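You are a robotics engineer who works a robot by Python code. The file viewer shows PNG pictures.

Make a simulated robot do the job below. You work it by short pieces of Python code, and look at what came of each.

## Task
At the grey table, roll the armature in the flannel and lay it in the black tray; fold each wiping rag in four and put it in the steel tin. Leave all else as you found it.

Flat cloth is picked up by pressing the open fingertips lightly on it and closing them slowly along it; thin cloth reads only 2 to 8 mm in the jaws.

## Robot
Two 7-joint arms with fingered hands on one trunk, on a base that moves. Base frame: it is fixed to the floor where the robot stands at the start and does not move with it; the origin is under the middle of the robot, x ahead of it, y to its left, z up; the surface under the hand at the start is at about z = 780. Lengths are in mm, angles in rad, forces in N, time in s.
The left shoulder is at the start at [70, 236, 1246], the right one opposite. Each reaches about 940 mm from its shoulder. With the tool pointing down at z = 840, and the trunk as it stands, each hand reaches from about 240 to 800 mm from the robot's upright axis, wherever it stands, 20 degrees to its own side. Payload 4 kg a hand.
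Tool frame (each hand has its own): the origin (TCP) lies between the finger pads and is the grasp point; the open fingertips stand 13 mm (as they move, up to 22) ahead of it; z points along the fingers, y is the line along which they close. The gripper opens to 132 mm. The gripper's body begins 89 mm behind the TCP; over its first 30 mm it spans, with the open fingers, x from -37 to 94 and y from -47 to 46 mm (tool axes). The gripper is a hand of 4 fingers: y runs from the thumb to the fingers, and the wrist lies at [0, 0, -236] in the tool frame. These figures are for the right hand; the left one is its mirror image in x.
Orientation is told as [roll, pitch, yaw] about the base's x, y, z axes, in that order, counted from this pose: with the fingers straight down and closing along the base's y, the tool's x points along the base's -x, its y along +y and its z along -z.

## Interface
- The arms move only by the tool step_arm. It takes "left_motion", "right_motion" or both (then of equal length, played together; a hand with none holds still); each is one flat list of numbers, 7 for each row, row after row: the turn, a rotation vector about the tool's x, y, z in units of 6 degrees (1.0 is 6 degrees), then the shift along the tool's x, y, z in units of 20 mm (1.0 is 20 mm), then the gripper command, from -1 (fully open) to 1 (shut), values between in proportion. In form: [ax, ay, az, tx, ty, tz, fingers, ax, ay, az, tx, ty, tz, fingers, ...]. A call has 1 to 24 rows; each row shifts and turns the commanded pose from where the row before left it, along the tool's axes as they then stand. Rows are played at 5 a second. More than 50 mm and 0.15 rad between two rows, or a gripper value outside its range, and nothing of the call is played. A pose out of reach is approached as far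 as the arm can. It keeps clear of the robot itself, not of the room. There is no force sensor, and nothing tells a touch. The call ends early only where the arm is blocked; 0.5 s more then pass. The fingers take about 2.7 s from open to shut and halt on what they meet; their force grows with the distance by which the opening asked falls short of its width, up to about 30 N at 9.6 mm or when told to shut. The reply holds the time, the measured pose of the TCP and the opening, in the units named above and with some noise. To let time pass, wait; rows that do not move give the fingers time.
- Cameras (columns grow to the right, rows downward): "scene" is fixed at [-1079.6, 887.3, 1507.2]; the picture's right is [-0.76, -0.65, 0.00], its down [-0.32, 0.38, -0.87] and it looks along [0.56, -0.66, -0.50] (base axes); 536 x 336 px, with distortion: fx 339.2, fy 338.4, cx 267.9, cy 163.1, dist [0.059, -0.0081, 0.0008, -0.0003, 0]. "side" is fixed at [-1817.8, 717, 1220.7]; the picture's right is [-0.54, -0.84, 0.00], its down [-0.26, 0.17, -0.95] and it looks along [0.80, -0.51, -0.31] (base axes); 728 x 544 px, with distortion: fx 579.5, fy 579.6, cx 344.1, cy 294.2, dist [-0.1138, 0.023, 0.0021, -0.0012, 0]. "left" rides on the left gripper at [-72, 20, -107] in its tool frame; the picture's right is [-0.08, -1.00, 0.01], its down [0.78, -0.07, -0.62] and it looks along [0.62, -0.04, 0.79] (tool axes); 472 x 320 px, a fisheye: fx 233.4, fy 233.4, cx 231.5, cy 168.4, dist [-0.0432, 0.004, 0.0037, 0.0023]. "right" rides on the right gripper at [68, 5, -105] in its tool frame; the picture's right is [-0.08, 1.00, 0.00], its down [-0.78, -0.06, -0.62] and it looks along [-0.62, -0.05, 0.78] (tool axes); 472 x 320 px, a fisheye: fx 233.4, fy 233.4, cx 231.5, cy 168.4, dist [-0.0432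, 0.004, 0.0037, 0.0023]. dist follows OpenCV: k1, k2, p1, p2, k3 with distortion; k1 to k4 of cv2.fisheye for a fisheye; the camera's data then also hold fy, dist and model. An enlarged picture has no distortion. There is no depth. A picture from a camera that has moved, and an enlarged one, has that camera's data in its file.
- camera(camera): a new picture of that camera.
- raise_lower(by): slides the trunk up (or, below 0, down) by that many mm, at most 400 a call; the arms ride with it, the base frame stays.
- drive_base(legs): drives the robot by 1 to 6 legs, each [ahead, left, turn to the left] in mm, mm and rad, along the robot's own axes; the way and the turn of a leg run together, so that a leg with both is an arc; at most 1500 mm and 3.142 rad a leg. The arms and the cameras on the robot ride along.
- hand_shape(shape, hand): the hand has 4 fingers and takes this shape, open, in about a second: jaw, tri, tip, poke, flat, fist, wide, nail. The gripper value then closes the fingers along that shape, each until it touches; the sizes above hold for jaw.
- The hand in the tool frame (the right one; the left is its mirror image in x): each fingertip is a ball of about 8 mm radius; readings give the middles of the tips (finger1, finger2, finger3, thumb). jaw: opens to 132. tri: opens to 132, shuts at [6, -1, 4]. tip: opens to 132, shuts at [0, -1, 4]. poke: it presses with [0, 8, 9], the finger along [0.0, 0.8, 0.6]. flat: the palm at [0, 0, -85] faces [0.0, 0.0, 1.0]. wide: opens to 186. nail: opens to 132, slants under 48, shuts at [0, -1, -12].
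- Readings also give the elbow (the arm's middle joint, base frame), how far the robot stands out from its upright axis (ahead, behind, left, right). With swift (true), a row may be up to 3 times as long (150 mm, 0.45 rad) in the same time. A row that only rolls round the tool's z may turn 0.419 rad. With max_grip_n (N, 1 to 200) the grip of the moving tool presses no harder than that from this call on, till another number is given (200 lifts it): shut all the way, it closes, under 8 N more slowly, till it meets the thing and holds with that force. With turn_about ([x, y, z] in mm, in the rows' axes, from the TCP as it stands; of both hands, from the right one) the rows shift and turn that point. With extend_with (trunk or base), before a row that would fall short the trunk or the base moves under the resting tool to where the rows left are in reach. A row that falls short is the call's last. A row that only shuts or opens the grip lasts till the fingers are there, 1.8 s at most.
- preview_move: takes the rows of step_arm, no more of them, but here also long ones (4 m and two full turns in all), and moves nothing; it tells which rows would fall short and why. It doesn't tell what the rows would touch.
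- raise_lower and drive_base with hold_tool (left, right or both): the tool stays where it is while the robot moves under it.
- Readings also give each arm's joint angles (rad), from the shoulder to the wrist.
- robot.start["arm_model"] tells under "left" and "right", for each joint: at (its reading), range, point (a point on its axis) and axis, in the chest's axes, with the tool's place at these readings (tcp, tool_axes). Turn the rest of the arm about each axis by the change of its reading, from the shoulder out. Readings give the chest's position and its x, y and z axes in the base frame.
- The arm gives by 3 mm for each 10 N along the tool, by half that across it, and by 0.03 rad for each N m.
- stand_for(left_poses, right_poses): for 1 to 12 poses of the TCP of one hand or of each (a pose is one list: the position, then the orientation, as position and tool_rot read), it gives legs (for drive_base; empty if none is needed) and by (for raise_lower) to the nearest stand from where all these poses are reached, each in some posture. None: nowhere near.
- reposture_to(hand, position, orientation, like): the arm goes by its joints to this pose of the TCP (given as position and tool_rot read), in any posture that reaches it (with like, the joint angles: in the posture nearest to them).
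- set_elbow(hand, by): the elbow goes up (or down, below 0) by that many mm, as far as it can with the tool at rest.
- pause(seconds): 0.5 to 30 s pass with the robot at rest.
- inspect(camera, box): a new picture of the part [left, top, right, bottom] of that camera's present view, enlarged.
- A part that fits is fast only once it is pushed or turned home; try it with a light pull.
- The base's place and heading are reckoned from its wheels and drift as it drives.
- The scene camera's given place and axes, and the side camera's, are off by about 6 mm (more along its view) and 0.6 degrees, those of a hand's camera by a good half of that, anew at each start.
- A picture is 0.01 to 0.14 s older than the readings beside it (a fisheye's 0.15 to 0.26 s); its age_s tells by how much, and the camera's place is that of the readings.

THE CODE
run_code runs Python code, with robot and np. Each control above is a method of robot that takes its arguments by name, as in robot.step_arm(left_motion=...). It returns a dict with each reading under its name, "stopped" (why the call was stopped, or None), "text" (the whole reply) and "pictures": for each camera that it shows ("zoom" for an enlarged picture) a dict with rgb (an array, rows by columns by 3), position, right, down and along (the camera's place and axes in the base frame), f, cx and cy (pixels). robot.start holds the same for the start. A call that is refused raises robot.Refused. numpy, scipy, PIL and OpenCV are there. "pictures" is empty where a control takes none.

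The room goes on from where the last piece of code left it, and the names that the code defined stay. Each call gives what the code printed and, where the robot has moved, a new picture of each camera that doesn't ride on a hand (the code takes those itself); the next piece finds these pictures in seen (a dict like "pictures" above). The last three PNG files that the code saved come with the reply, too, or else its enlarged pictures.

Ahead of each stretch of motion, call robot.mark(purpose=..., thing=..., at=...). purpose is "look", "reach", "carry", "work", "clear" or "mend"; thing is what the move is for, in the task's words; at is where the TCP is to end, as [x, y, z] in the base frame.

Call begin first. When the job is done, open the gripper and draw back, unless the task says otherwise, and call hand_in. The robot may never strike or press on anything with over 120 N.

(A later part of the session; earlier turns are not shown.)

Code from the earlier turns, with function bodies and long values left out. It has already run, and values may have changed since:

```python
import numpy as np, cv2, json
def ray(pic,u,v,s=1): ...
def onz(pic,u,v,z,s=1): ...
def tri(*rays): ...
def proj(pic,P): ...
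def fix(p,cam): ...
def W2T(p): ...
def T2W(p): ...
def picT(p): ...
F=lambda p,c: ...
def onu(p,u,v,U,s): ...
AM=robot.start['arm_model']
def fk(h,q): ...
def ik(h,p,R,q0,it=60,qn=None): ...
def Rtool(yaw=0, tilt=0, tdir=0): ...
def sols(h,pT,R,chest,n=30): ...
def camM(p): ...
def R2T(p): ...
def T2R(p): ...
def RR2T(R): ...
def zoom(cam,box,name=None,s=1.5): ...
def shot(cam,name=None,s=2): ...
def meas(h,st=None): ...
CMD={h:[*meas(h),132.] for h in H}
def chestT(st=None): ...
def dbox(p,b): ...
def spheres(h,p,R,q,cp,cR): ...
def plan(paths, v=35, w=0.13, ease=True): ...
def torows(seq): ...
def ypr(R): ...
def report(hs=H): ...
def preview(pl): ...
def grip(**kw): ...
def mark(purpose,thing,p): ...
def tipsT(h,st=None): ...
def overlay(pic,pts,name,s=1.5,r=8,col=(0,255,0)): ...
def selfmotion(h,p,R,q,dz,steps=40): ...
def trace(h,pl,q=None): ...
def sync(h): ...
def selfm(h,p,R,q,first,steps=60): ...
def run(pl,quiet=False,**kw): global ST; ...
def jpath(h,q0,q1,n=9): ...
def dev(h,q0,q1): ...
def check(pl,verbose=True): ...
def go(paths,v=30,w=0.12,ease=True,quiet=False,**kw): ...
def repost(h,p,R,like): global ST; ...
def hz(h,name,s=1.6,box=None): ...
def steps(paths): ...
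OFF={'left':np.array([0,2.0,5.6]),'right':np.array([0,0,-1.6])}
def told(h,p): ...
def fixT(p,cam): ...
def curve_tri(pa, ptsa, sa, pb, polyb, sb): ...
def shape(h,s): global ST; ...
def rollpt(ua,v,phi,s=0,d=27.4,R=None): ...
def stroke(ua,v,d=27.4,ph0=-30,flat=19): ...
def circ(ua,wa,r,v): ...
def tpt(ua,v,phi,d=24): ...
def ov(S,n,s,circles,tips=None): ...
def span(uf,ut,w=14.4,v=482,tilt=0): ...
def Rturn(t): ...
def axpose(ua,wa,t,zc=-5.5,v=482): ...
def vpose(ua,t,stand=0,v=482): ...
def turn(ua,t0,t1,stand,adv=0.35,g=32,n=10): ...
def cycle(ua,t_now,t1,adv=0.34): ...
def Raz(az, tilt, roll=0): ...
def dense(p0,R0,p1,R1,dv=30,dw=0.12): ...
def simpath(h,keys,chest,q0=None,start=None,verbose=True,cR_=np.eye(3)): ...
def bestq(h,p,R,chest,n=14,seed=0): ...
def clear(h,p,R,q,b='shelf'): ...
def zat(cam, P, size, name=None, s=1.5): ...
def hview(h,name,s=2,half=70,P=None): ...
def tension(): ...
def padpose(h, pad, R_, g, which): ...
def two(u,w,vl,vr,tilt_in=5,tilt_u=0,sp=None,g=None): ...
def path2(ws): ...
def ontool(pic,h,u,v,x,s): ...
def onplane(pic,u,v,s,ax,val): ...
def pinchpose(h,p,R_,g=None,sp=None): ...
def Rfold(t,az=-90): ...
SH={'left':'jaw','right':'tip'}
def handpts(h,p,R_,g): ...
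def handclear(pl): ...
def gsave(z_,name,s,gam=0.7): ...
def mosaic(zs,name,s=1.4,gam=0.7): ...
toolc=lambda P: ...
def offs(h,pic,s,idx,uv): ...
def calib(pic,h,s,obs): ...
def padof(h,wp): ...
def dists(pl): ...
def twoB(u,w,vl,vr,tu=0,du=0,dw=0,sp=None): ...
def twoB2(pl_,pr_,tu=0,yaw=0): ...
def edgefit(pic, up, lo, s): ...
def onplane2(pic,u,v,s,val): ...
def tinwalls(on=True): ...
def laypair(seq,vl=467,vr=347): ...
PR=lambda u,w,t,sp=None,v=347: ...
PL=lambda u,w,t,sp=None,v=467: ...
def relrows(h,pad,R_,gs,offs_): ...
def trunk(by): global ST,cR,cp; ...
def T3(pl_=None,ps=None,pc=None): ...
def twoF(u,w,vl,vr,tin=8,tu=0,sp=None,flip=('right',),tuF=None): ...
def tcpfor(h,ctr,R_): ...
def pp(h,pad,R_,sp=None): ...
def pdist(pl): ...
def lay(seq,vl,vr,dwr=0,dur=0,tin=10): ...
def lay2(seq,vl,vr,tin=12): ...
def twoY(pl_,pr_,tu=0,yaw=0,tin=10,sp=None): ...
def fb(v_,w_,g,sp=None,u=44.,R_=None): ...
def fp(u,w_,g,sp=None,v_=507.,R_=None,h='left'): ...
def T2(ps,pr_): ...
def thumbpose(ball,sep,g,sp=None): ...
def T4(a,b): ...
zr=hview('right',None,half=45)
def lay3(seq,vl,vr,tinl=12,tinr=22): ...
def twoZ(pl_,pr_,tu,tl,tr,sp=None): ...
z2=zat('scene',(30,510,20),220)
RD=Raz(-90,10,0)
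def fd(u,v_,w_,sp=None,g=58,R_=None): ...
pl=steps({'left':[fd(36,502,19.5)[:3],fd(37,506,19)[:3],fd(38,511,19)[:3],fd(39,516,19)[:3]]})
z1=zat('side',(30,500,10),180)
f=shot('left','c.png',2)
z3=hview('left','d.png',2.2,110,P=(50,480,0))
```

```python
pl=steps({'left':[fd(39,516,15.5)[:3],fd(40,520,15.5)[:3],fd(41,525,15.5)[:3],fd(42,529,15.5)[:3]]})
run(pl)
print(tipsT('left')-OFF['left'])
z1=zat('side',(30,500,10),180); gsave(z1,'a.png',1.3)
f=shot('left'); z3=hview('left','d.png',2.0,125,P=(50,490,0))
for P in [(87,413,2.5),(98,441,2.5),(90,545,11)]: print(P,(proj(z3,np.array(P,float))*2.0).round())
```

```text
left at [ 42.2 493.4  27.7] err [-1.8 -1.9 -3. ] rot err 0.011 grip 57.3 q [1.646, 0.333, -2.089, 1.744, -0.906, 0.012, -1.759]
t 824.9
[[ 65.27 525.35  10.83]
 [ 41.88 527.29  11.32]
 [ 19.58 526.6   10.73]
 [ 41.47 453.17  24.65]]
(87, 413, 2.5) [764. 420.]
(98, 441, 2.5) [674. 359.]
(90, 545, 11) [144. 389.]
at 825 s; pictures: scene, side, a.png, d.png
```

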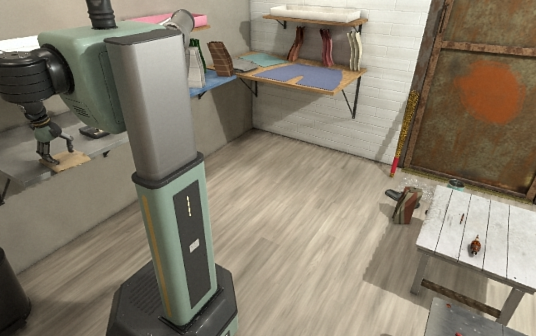

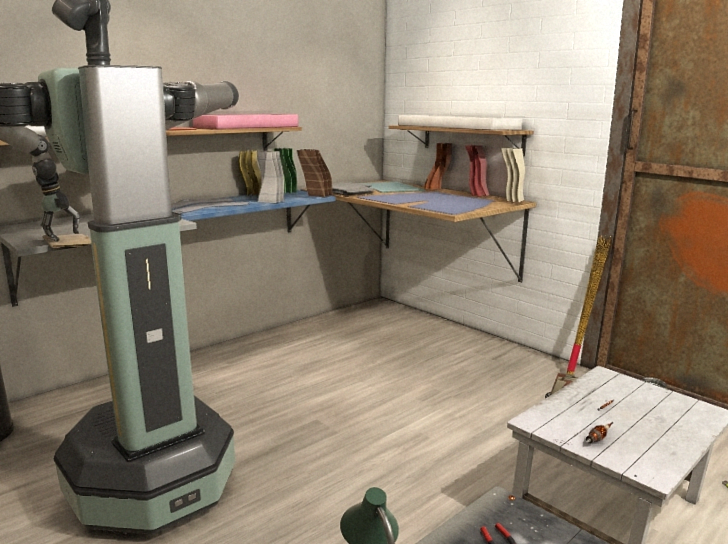

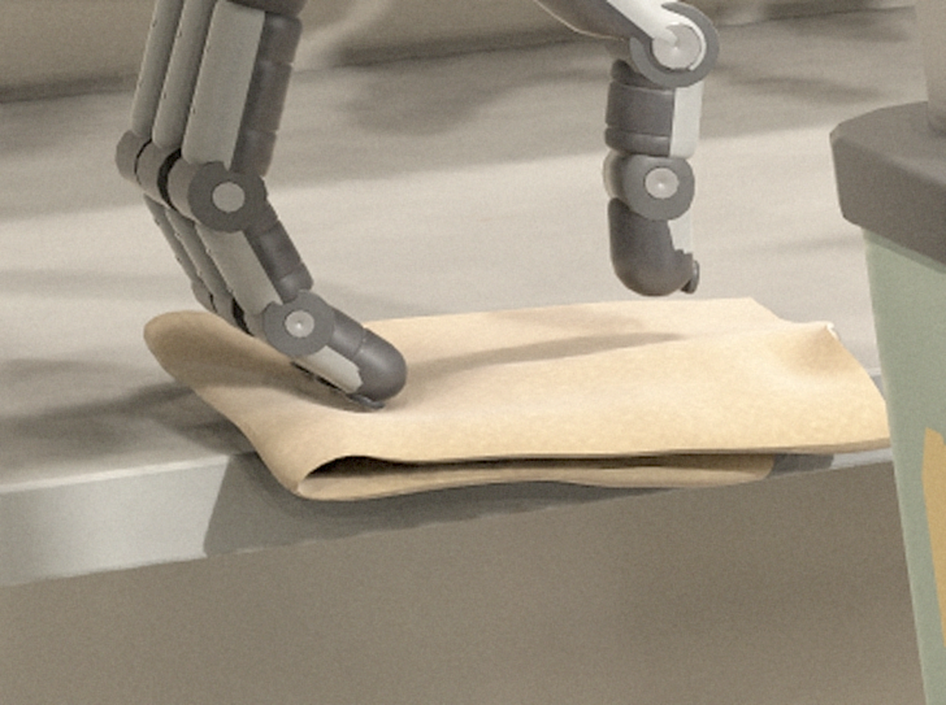

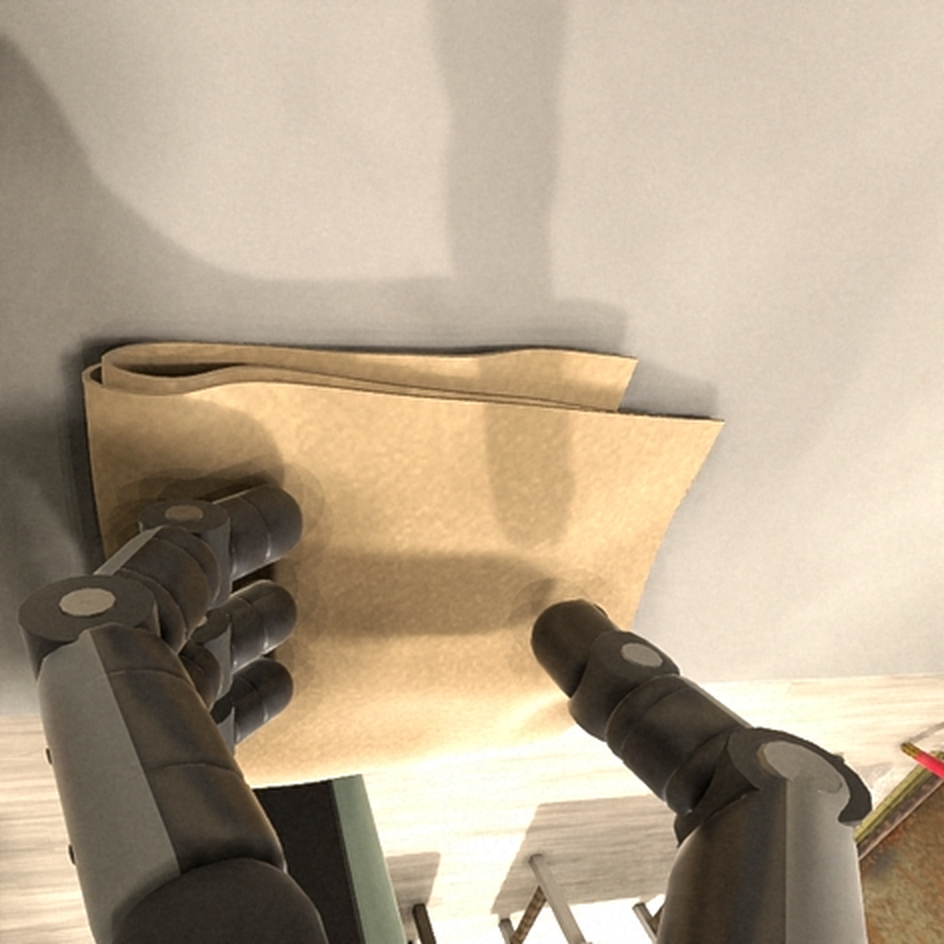

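```python
print('flap far',onz(z3,724,421,2.5,2).round(1),'lower far',onz(z3,637,359,2.5,2).round(1),'crease far',onz(z3,84,372,11,2).round(1),'flap edge',onz(z3,660,545,2.5,2).round(1),onz(z3,633,630,2.5,2).round(1))
import types
fs=[k for k,v_ in globals().items() if isinstance(v_,types.FunctionType)]
print(fs)
print(np.array(AM['left']['range']))
```

```text
flap far [ 86.6 423.1   2.5] lower far [ 97.7 449.3   2.5] crease far [ 92.2 554.4  11. ] flap edge [ 56.9 425.4   2.5] [ 31.2 422.    2.5]
['save', 'ray', 'onz', 'tri', 'proj', 'ortho', 'zoom', 'least_squares', 'rpy2R', 'R2rpy', 'tipsW', 'corr', 'res', 'fix', 'W2T', 'T2W', 'picT', 'F', 'onu', 'fk', 'ik', 'Rtool', 'sols', 'camM', 'R2T', 'T2R', 'RR2T', 'fixT', 'shot', 'meas', 'chestT', 'dbox', 'spheres', 'plan', 'torows', 'check', 'ypr', 'report', 'run', 'preview', 'grip', 'mark', '_run', 'tipsT', 'overlay', 'selfmotion', 'clear', 'trace', 'sync', 'selfm', 'pp', 'jpath', 'dev', 'go', 'repost', 'hz', 'steps', 'told', 'curve_tri', 'shape', 'rollpt', 'stroke', 'circ', 'tpt', 'ov', 'span', 'Rturn', 'axpose', 'vpose', 'turn', 'cycle', 'Raz', 'dense', 'simpath', 'bestq', 'PL', 'zat', 'hview', 'tension', 'padpose', 'two', 'path2', 'ontool', 'onplane', 'pinchpose', 'Rfold', 'handpts', 'handclear', 'gsave', 'mosaic', 'toolc', 'offs', 'calib', 'padof', 'dists', 'twoB', 'twoB2', 'edgefit', 'onplane2', 'tinwalls', 'laypair', 'PR', 'relrows', 'T3', 'trunk', 'twoF', 'tcpfor', 'pdist', 'lay', 'lay2', 'twoY', 'fb', 'fp', 'T2', 'thumbpose', 'T4', 'lay3', 'twoZ', 'fd']
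[[-1.15  2.97]
 [-0.4   2.57]
 [-2.57  2.57]
 [ 0.03  2.51]
 [-1.47  1.47]
 [-2.01  2.01]
 [-3.    3.  ]]
at 825 s; pictures: none, as the robot has not moved
```

```python
R0=Raz(0,0,0)
def tc(u,v_,w_,R_=None,g=None,sp=None):
    # pose whose mid point between the tip balls reads (u,v,w) in tipsT-OFF
    R_=R0 if R_ is None else R_
    return (np.array([u,v_,w_],float)-R_[:,2]*4.4+OFF['left']+np.array([2.2,1.3,3.6]),R_,g,sp)
mark('mend','top flap of the tan rag',tc(36,434,8)[0])
p=CMD['left'][0]
ws=[(p+[0,-2,16],RD,58,8),tc(38,460,58,Raz(-50,5,0),58,16),tc(36,438,48,R0,58,12)]
pl=plan({'left':ws},v=15,w=0.14); ok=check(pl); handclear(pl); print(ok)
```

```text
left rows 18 ikerr 0.001 {} q [ 1.56  0.12 -1.84  1.56 -1.3  -0.01 -0.13] min margin 0.17 (J5)
hand-hand (89, 18, (19, 11)) {('left', 'table'): (np.float64(4.6), 0, 0)}
True
at 825 s; pictures: none, as the robot has not moved
```

```python
run(pl); shape('left','tip'); SH['left']='tip'
pl=plan({'left':[tc(36,435,28,R0,60,10),tc(36,434.5,14,R0,36,6)]},v=10); ok=check(pl); run(pl)
print(tipsT('left')-OFF['left'])
f=shot('left','c.png',2); z2=zat('scene',(30,470,10),200); gsave(z2,'b.png',1.6)
```

```text
left at [ 35.9 440.2  58. ] err [-2.3 -1.1 -3.6] rot err 0.005 grip 57.6 q [1.599, 0.106, -1.899, 1.59, -1.246, 0.014, -0.089]
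t 829.0
left tip None [[-23.3, 96.5, -7.3], [0.0, 73.7, 5.1], [22.3, 96.3, -6.7], [0.5, -71.3, 5.1]]
left rows 10 ikerr 0.000 {} q [ 1.54  0.09 -1.94  1.52 -1.2  -0.01 -0.14] min margin 0.22 (J5)
left at [ 36.4 436.2  23.5] err [-1.8 -1.6 -4.1] rot err 0.006 grip 40.2 q [1.539, 0.079, -1.937, 1.527, -1.203, -0.023, -0.124]
t 832.6
[[-65.47 457.93  29.06]
 [ 11.27 434.24  13.12]
 [-62.17 412.13  26.54]
 [ 68.27 433.68  13.99]]
at 833 s; pictures: scene, side, c.png, b.png
```

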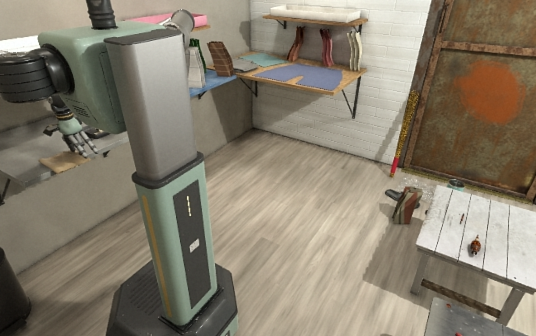

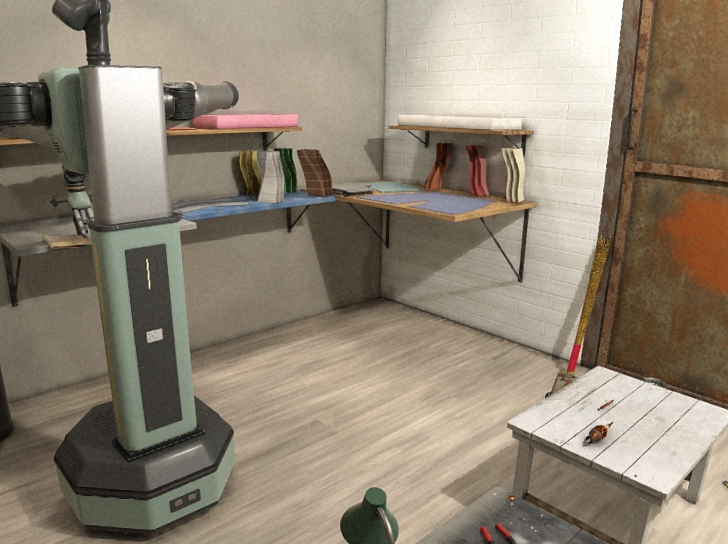

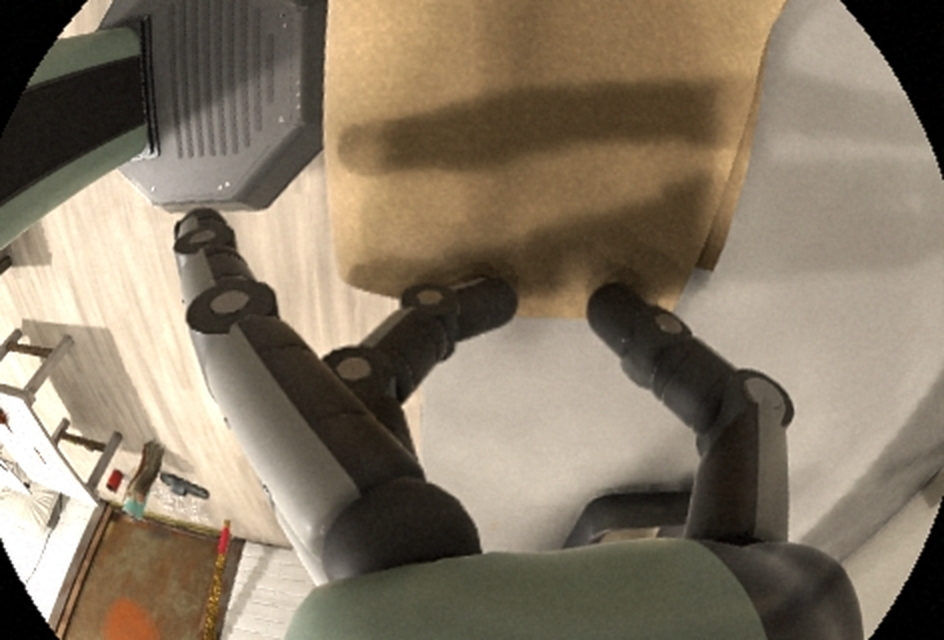

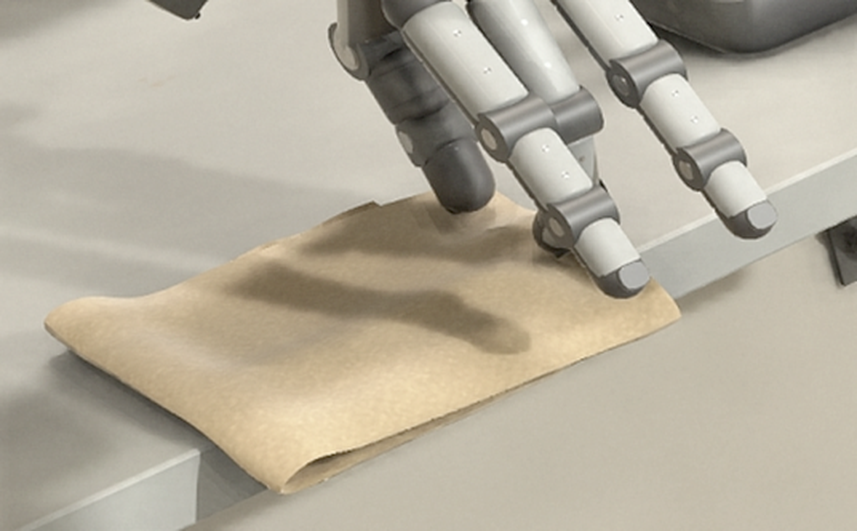

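```python
print('edge',onz(f,555,318,2.5,2).round(1),'lower corner',onz(f,712,268,2.5,2).round(1))
rows=[tc(35,434.5,10.5,R0,36),tc(35,434.5,8.3,R0,36)]+[tc(35,434.5,8.3,R0,g) for g in (30,24,18,12,6,0)]+[tc(35,434.5,8.6,R0,-18)]*3
run(steps({'left':[r[:3] for r in rows]}),max_grip_n=8)
print(tipsT('left')-OFF['left'])
f=shot('left','c.png',2); z2=zat('scene',(30,470,10),200); gsave(z2,'b.png',1.6); z3=hview('left','d.png',2.0,70)
```

```text
edge [ 45.3 422.5   2.5] lower corner [ 95.8 447.3   2.5]
left at [ 35.1 436.4  19.5] err [-2.1 -1.4 -2.7] rot err 0.006 grip 11.7 q [1.531, 0.077, -1.941, 1.525, -1.197, -0.031, -0.124]
t 835.9
[[-43.02 457.86  10.43]
 [ 27.87 434.44  12.08]
 [-48.93 411.78  12.78]
 [ 47.07 433.95  12.23]]
at 836 s; pictures: scene, side, c.png, b.png, d.png
```

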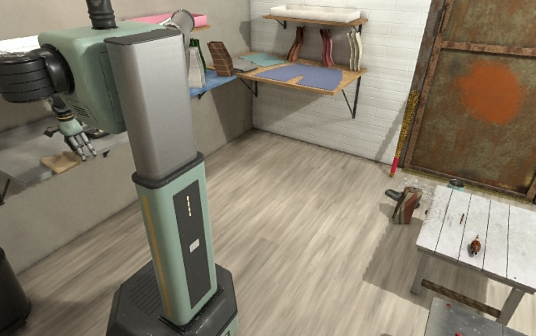

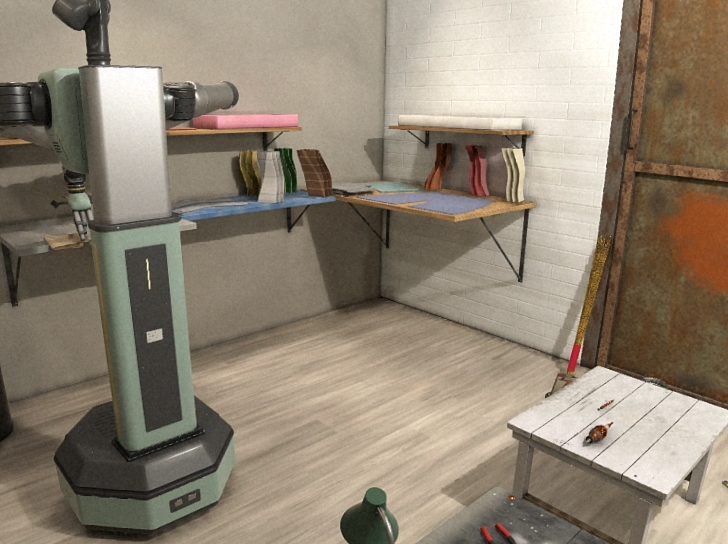

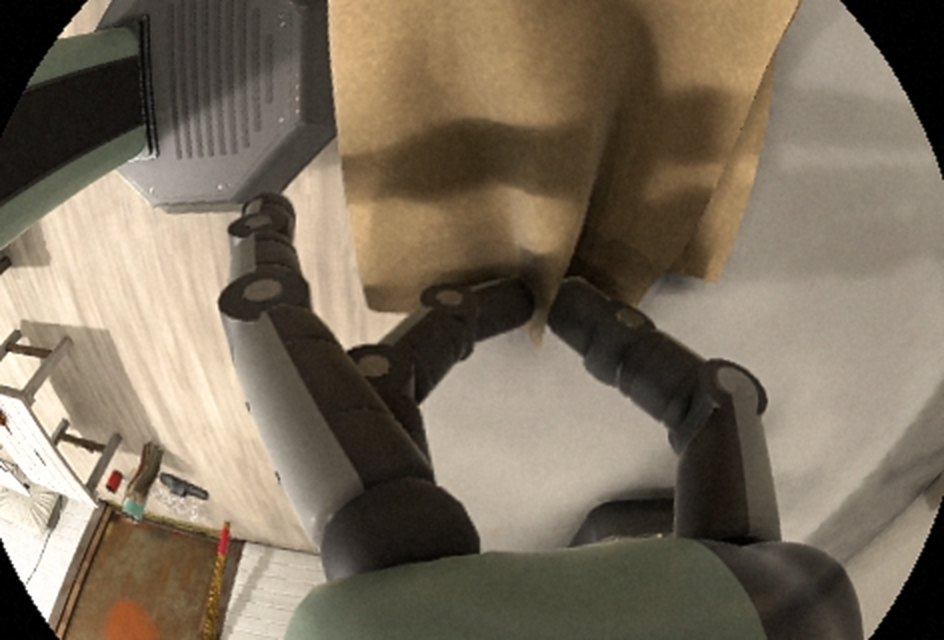

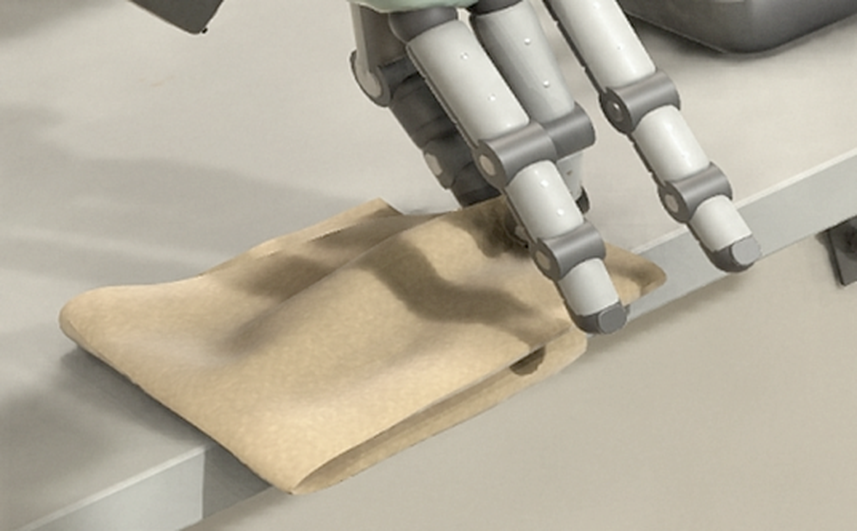

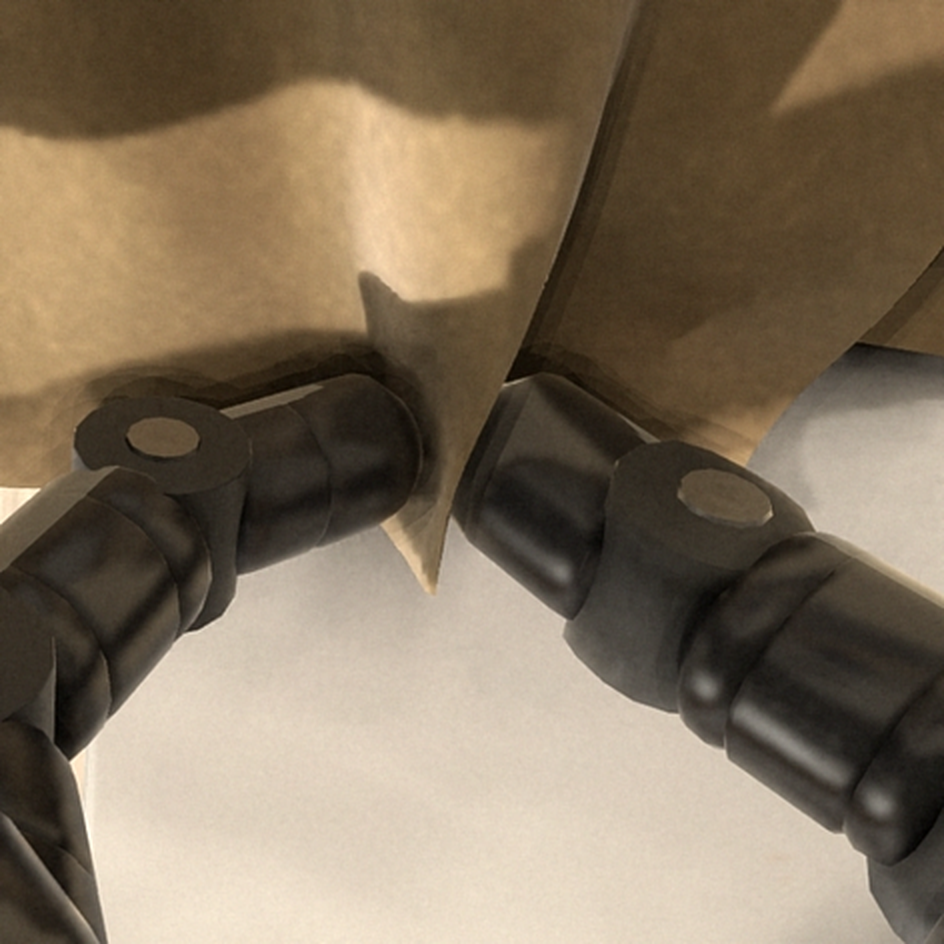

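```python
mark('mend','top flap of the tan rag',tc(40,461,14)[0])
ws=[tc(35.5,437,22,R0,-18,7),tc(37,450,42,R0,-18,10),tc(39,466,44,R0,-18,8)]
pl=plan({'left':ws},v=10); ok=check(pl); run(pl,max_grip_n=8)
print(tipsT('left')-OFF['left'])
f=shot('left','c.png',2); z2=zat('scene',(30,500,10),220); gsave(z2,'b.png',1.6); z1=zat('side',(30,510,15),200); gsave(z1,'a.png',1.3)
```

```text
left rows 8 ikerr 0.000 {} q [ 1.6   0.19 -1.91  1.62 -1.23  0.01 -0.14] min margin 0.23 (J5)
left at [ 38.  467.8  53.8] err [-3.2 -1.5 -3.8] rot err 0.005 grip 6.0 q [1.609, 0.175, -1.925, 1.642, -1.222, 0.005, -0.112]
t 837.8
[[-40.06 489.25  44.69]
 [ 31.44 465.94  43.88]
 [-45.97 443.18  47.13]
 [ 48.93 465.76  46.13]]
at 838 s; pictures: scene, side, c.png, b.png, a.png
```

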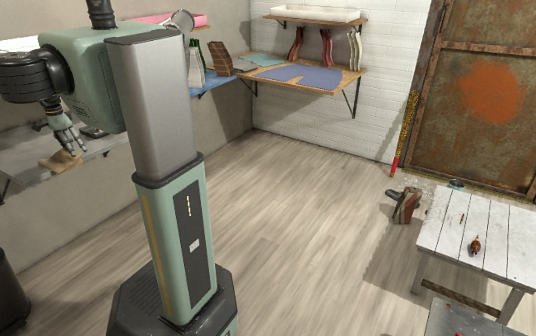

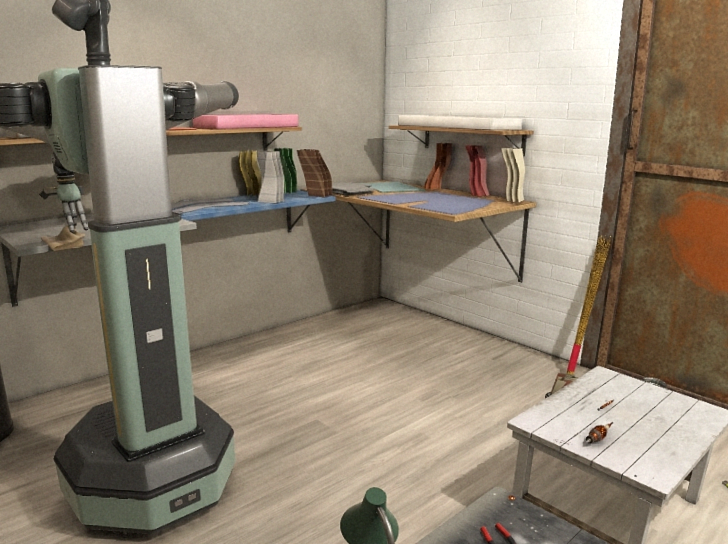

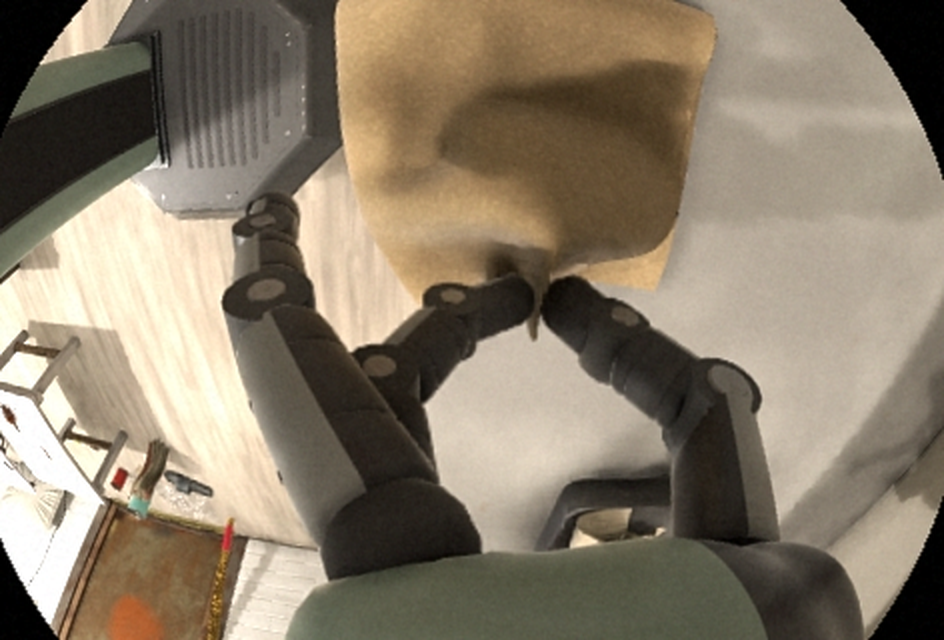

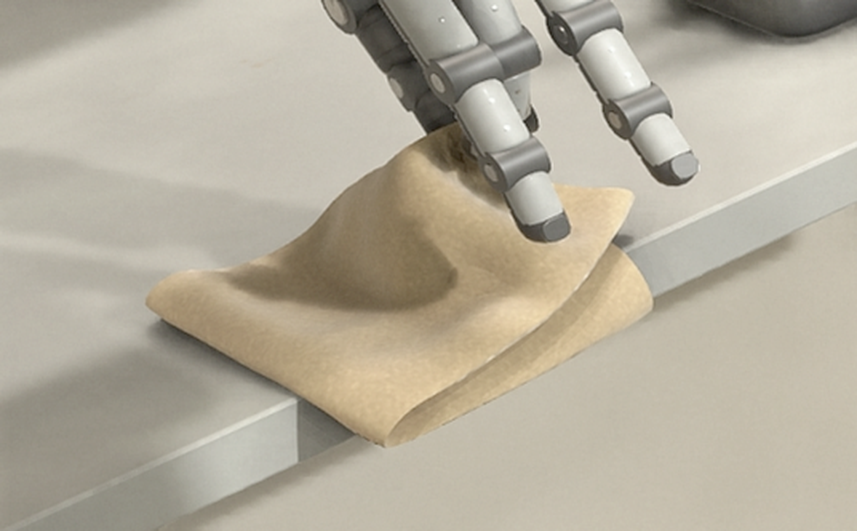

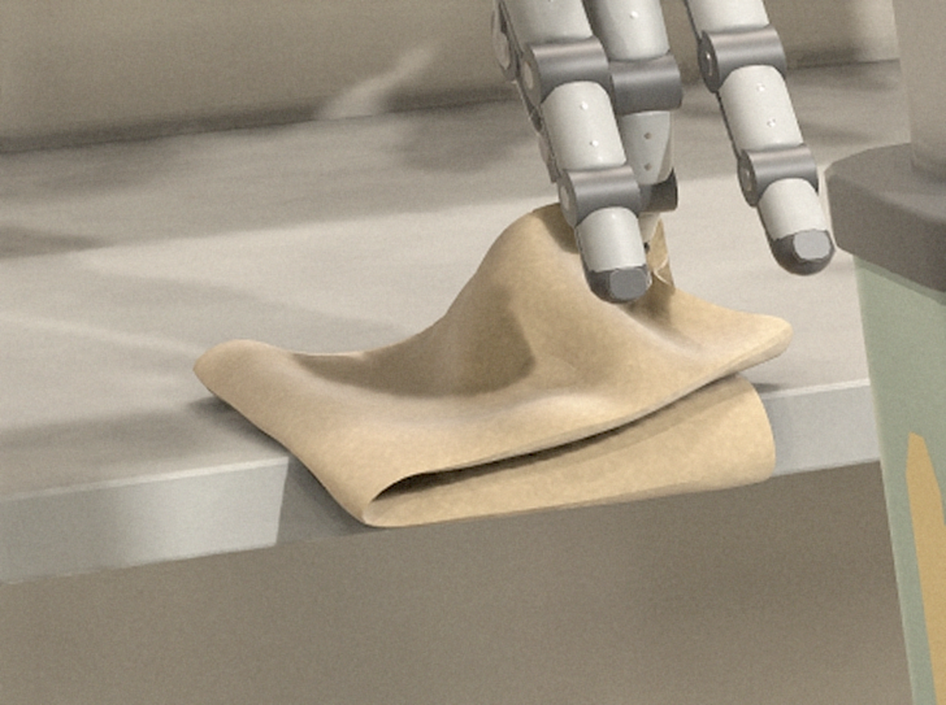

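```python
print('crease far',tri(ray(z1,194,368,1.3),ray(z2,146,302,1.6)),'near',tri(ray(z1,364,518,1.3),ray(z2,385,443,1.6)))
print('lower far',onz(f,657,290,2.5,2).round(1),'lower near',tri(ray(z1,773,470,1.3),ray(z2,652,308,1.6)))
print('flap near',tri(ray(z1,791,325,1.3),ray(z2,633,193,1.6)))
```

```text
crease far (array([ 86.04, 567.85,  10.05]), [0.3, 0.3]) near (array([-35.47, 559.63, -11.12]), [0.4, 0.4])
lower far [ 96.3 451.    2.5] lower near (array([-17.76, 451.26, -17.7 ]), [0.3, 0.3])
flap near (array([  0.78, 436.1 ,  17.69]), [0.5, 0.5])
at 838 s; pictures: none, as the robot has not moved
```

```python
mark('mend','top flap of the tan rag',tc(39,466,13)[0])
ws=[tc(37,476,50,R0,-18,7),tc(38,472,32,R0,-18,9),tc(39,466,14,R0,-18,6)]
pl=plan({'left':ws},v=10); ok=check(pl); run(pl,max_grip_n=8)
print(tipsT('left')-OFF['left'])
f=shot('left','c.png',2); z2=zat('scene',(30,500,10),220); gsave(z2,'b.png',1.6); z1=zat('side',(30,510,15),200); gsave(z1,'a.png',1.3)
```

```text
left rows 9 ikerr 0.000 {} q [ 1.56  0.17 -1.96  1.58 -1.18 -0.01 -0.16] min margin 0.24 (J5)
left at [ 39.6 468.6  25.2] err [-1.6 -0.7 -2.4] rot err 0.006 grip 6.3 q [1.557, 0.162, -1.953, 1.595, -1.187, -0.03, -0.143]
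t 840.0
[[-38.53 490.05  16.13]
 [ 32.97 466.73  15.28]
 [-44.44 443.97  18.48]
 [ 50.46 466.55  17.53]]
at 840 s; pictures: scene, side, c.png, b.png, a.png
```

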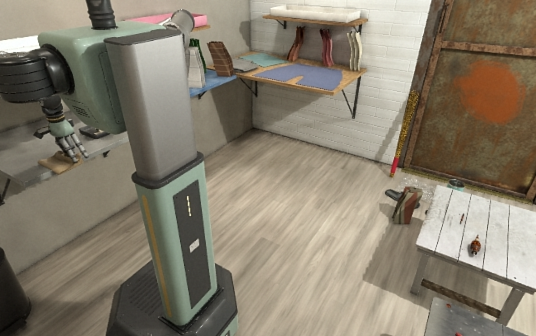

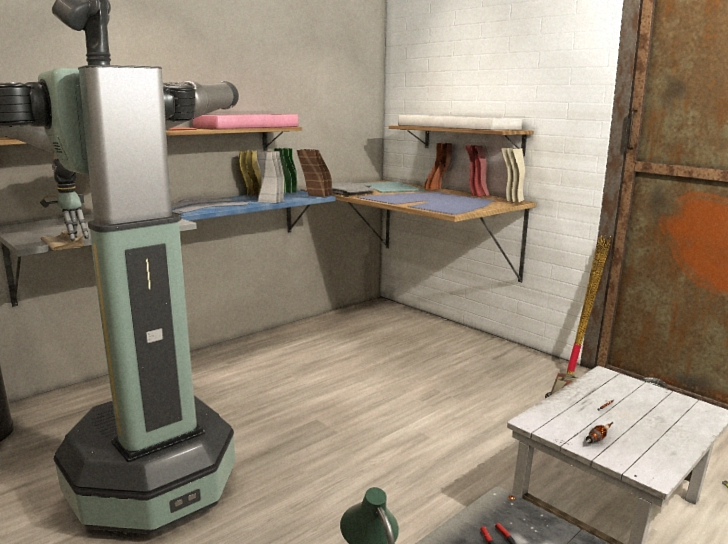

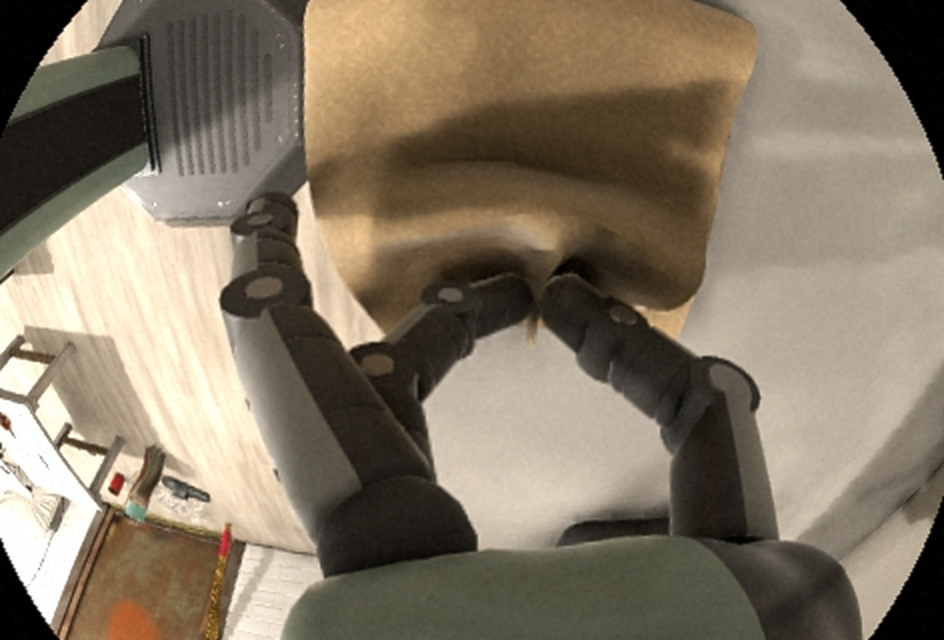

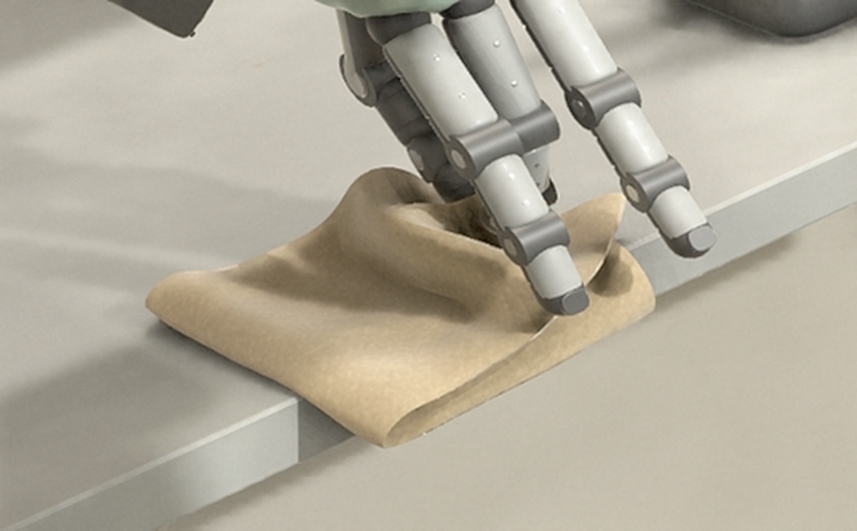

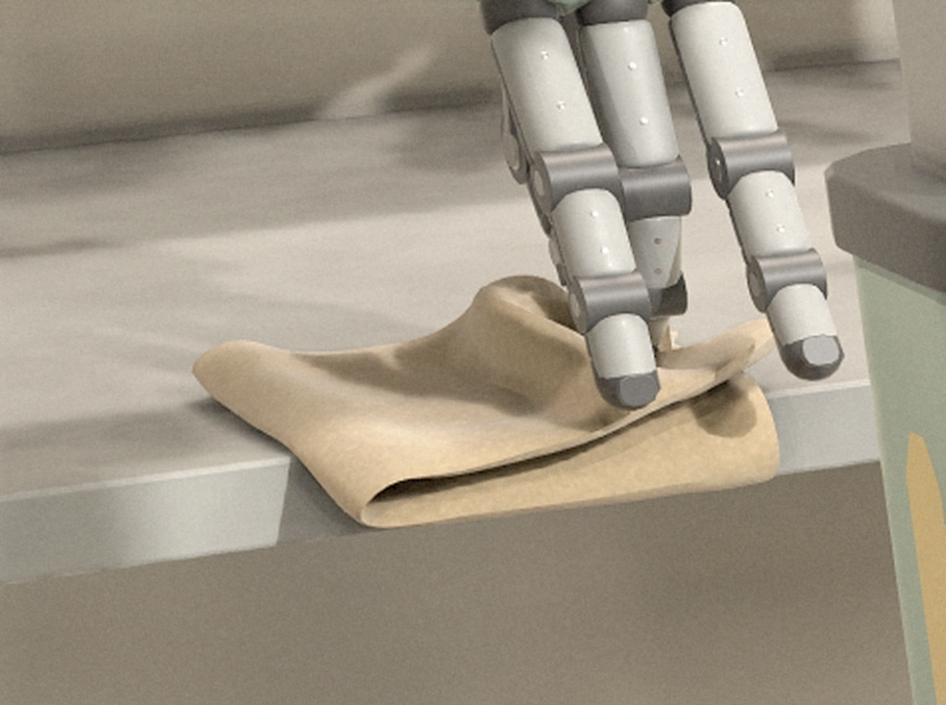

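```python
z3=zoom('left',[250,60,400,210],'d.png',2.0)
zr=zat('right',(70,460,15),160); gsave(zr,'b.png',1.8)
```

```text
Traceback (most recent call last):
  File "code393", line 2, in <module>
    zr=zat('right',(70,460,15),160); gsave(zr,'b.png',1.8)
  File "code115", line 6, in zat
    return zoom(cam,[np.floor(c[0]-rx),np.floor(c[1]-ry),np.ceil(c[0]+rx),np.ceil(c[1]+ry)],name,s)
  File "code13", line 19, in zoom
    p=robot.inspect(camera=cam,box=[int(round(b)) for b in box])['pictures']['zoom']
      ~~~~~~~~~~~~~^^^^^^^^^^^^^^^^^^^^^^^^^^^^^^^^^^^^^^^^^^^^^
Refused: the op, or a key or number that it needs
at 840 s; pictures: d.png
```

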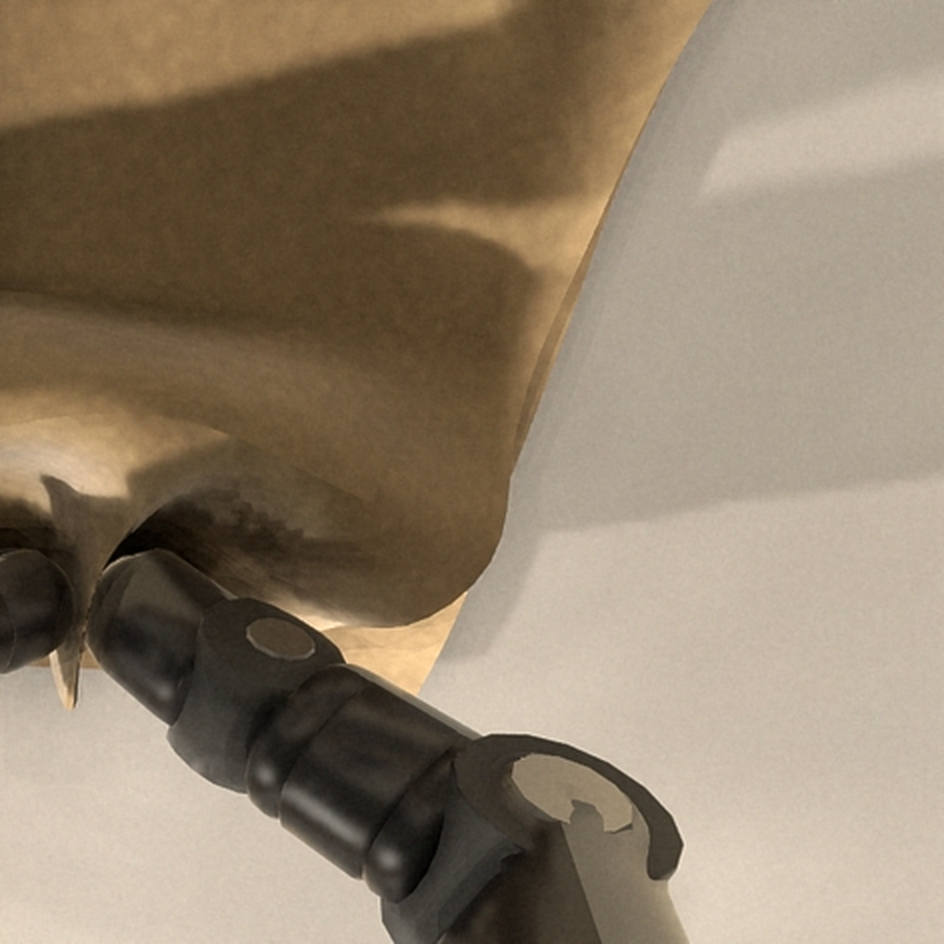

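```python
mark('mend','top flap of the tan rag',tc(38,454,12)[0])
ws=[tc(38.5,463,19,R0,-18),tc(38,458,20,R0,-18),tc(37.5,454,17,R0,-18),tc(37,453.5,12.5,R0,-18)]
run(steps({'left':[r[:3] for r in ws]}),max_grip_n=8)
f=shot('left','c.png',2); z2=zat('scene',(30,500,10),220); gsave(z2,'b.png',1.6)
```

```text
left at [ 36.9 455.8  23.1] err [-2.3 -1.  -3. ] rot err 0.006 grip 6.3 q [1.548, 0.129, -1.948, 1.574, -1.19, -0.031, -0.131]
t 841.3
at 841 s; pictures: scene, side, c.png, b.png
```

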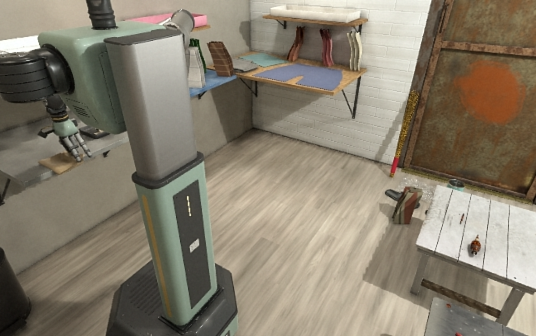

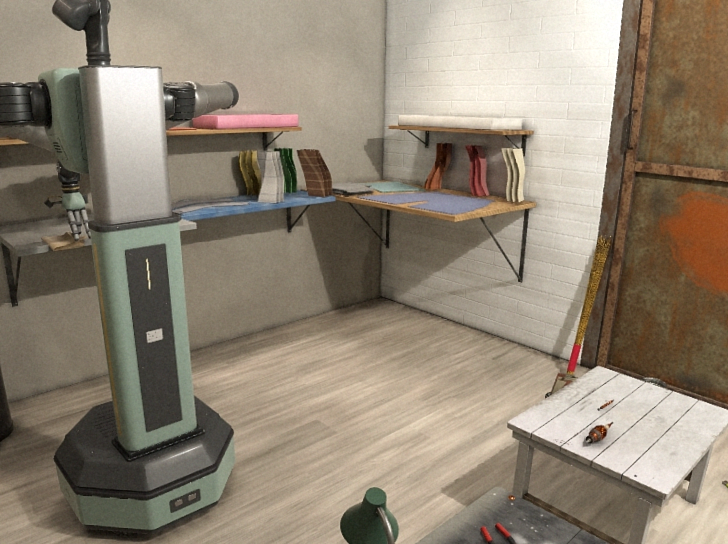

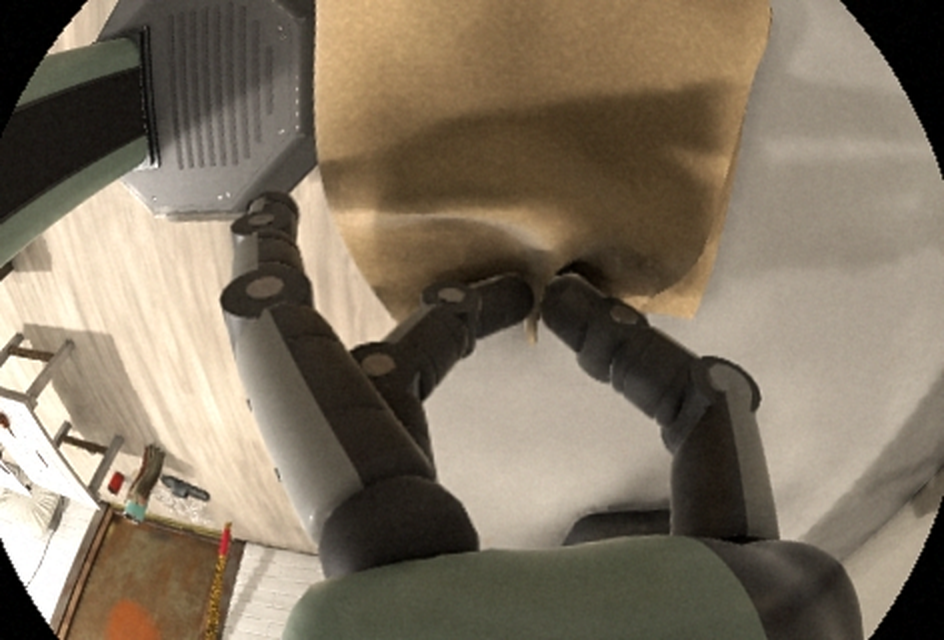

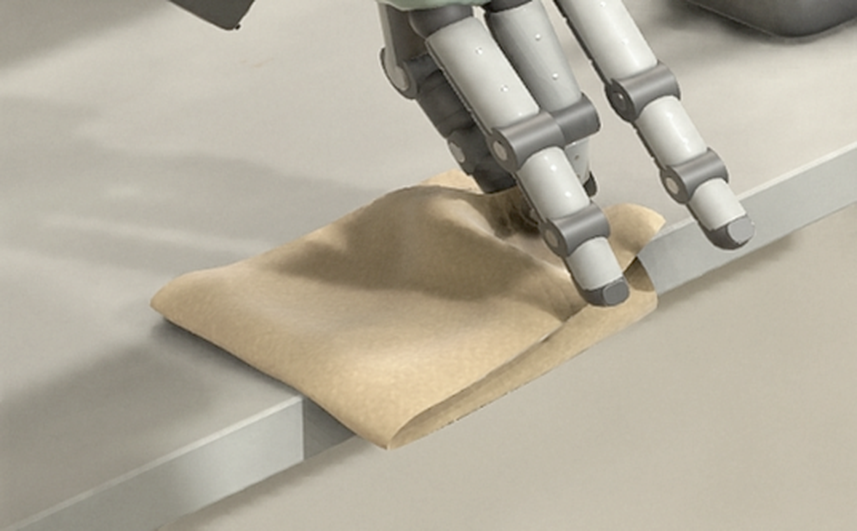

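```python
z3=zoom('left',[280,90,380,190],'d.png',2.0)
z2=zat('scene',(70,465,10),90); gsave(z2,'b.png',1.6); z1=zat('side',(60,465,10),100); gsave(z1,'a.png',1.3)
print([onz(f,a,b,8,2).round(1) for a,b in [(652,297),(690,270),(708,235)]])
```

```text
[array([ 74.3, 456.4,   8. ]), array([ 84.6, 467.5,   8. ]), array([ 86.9, 480. ,   8. ])]
at 841 s; pictures: d.png, b.png, a.png
```

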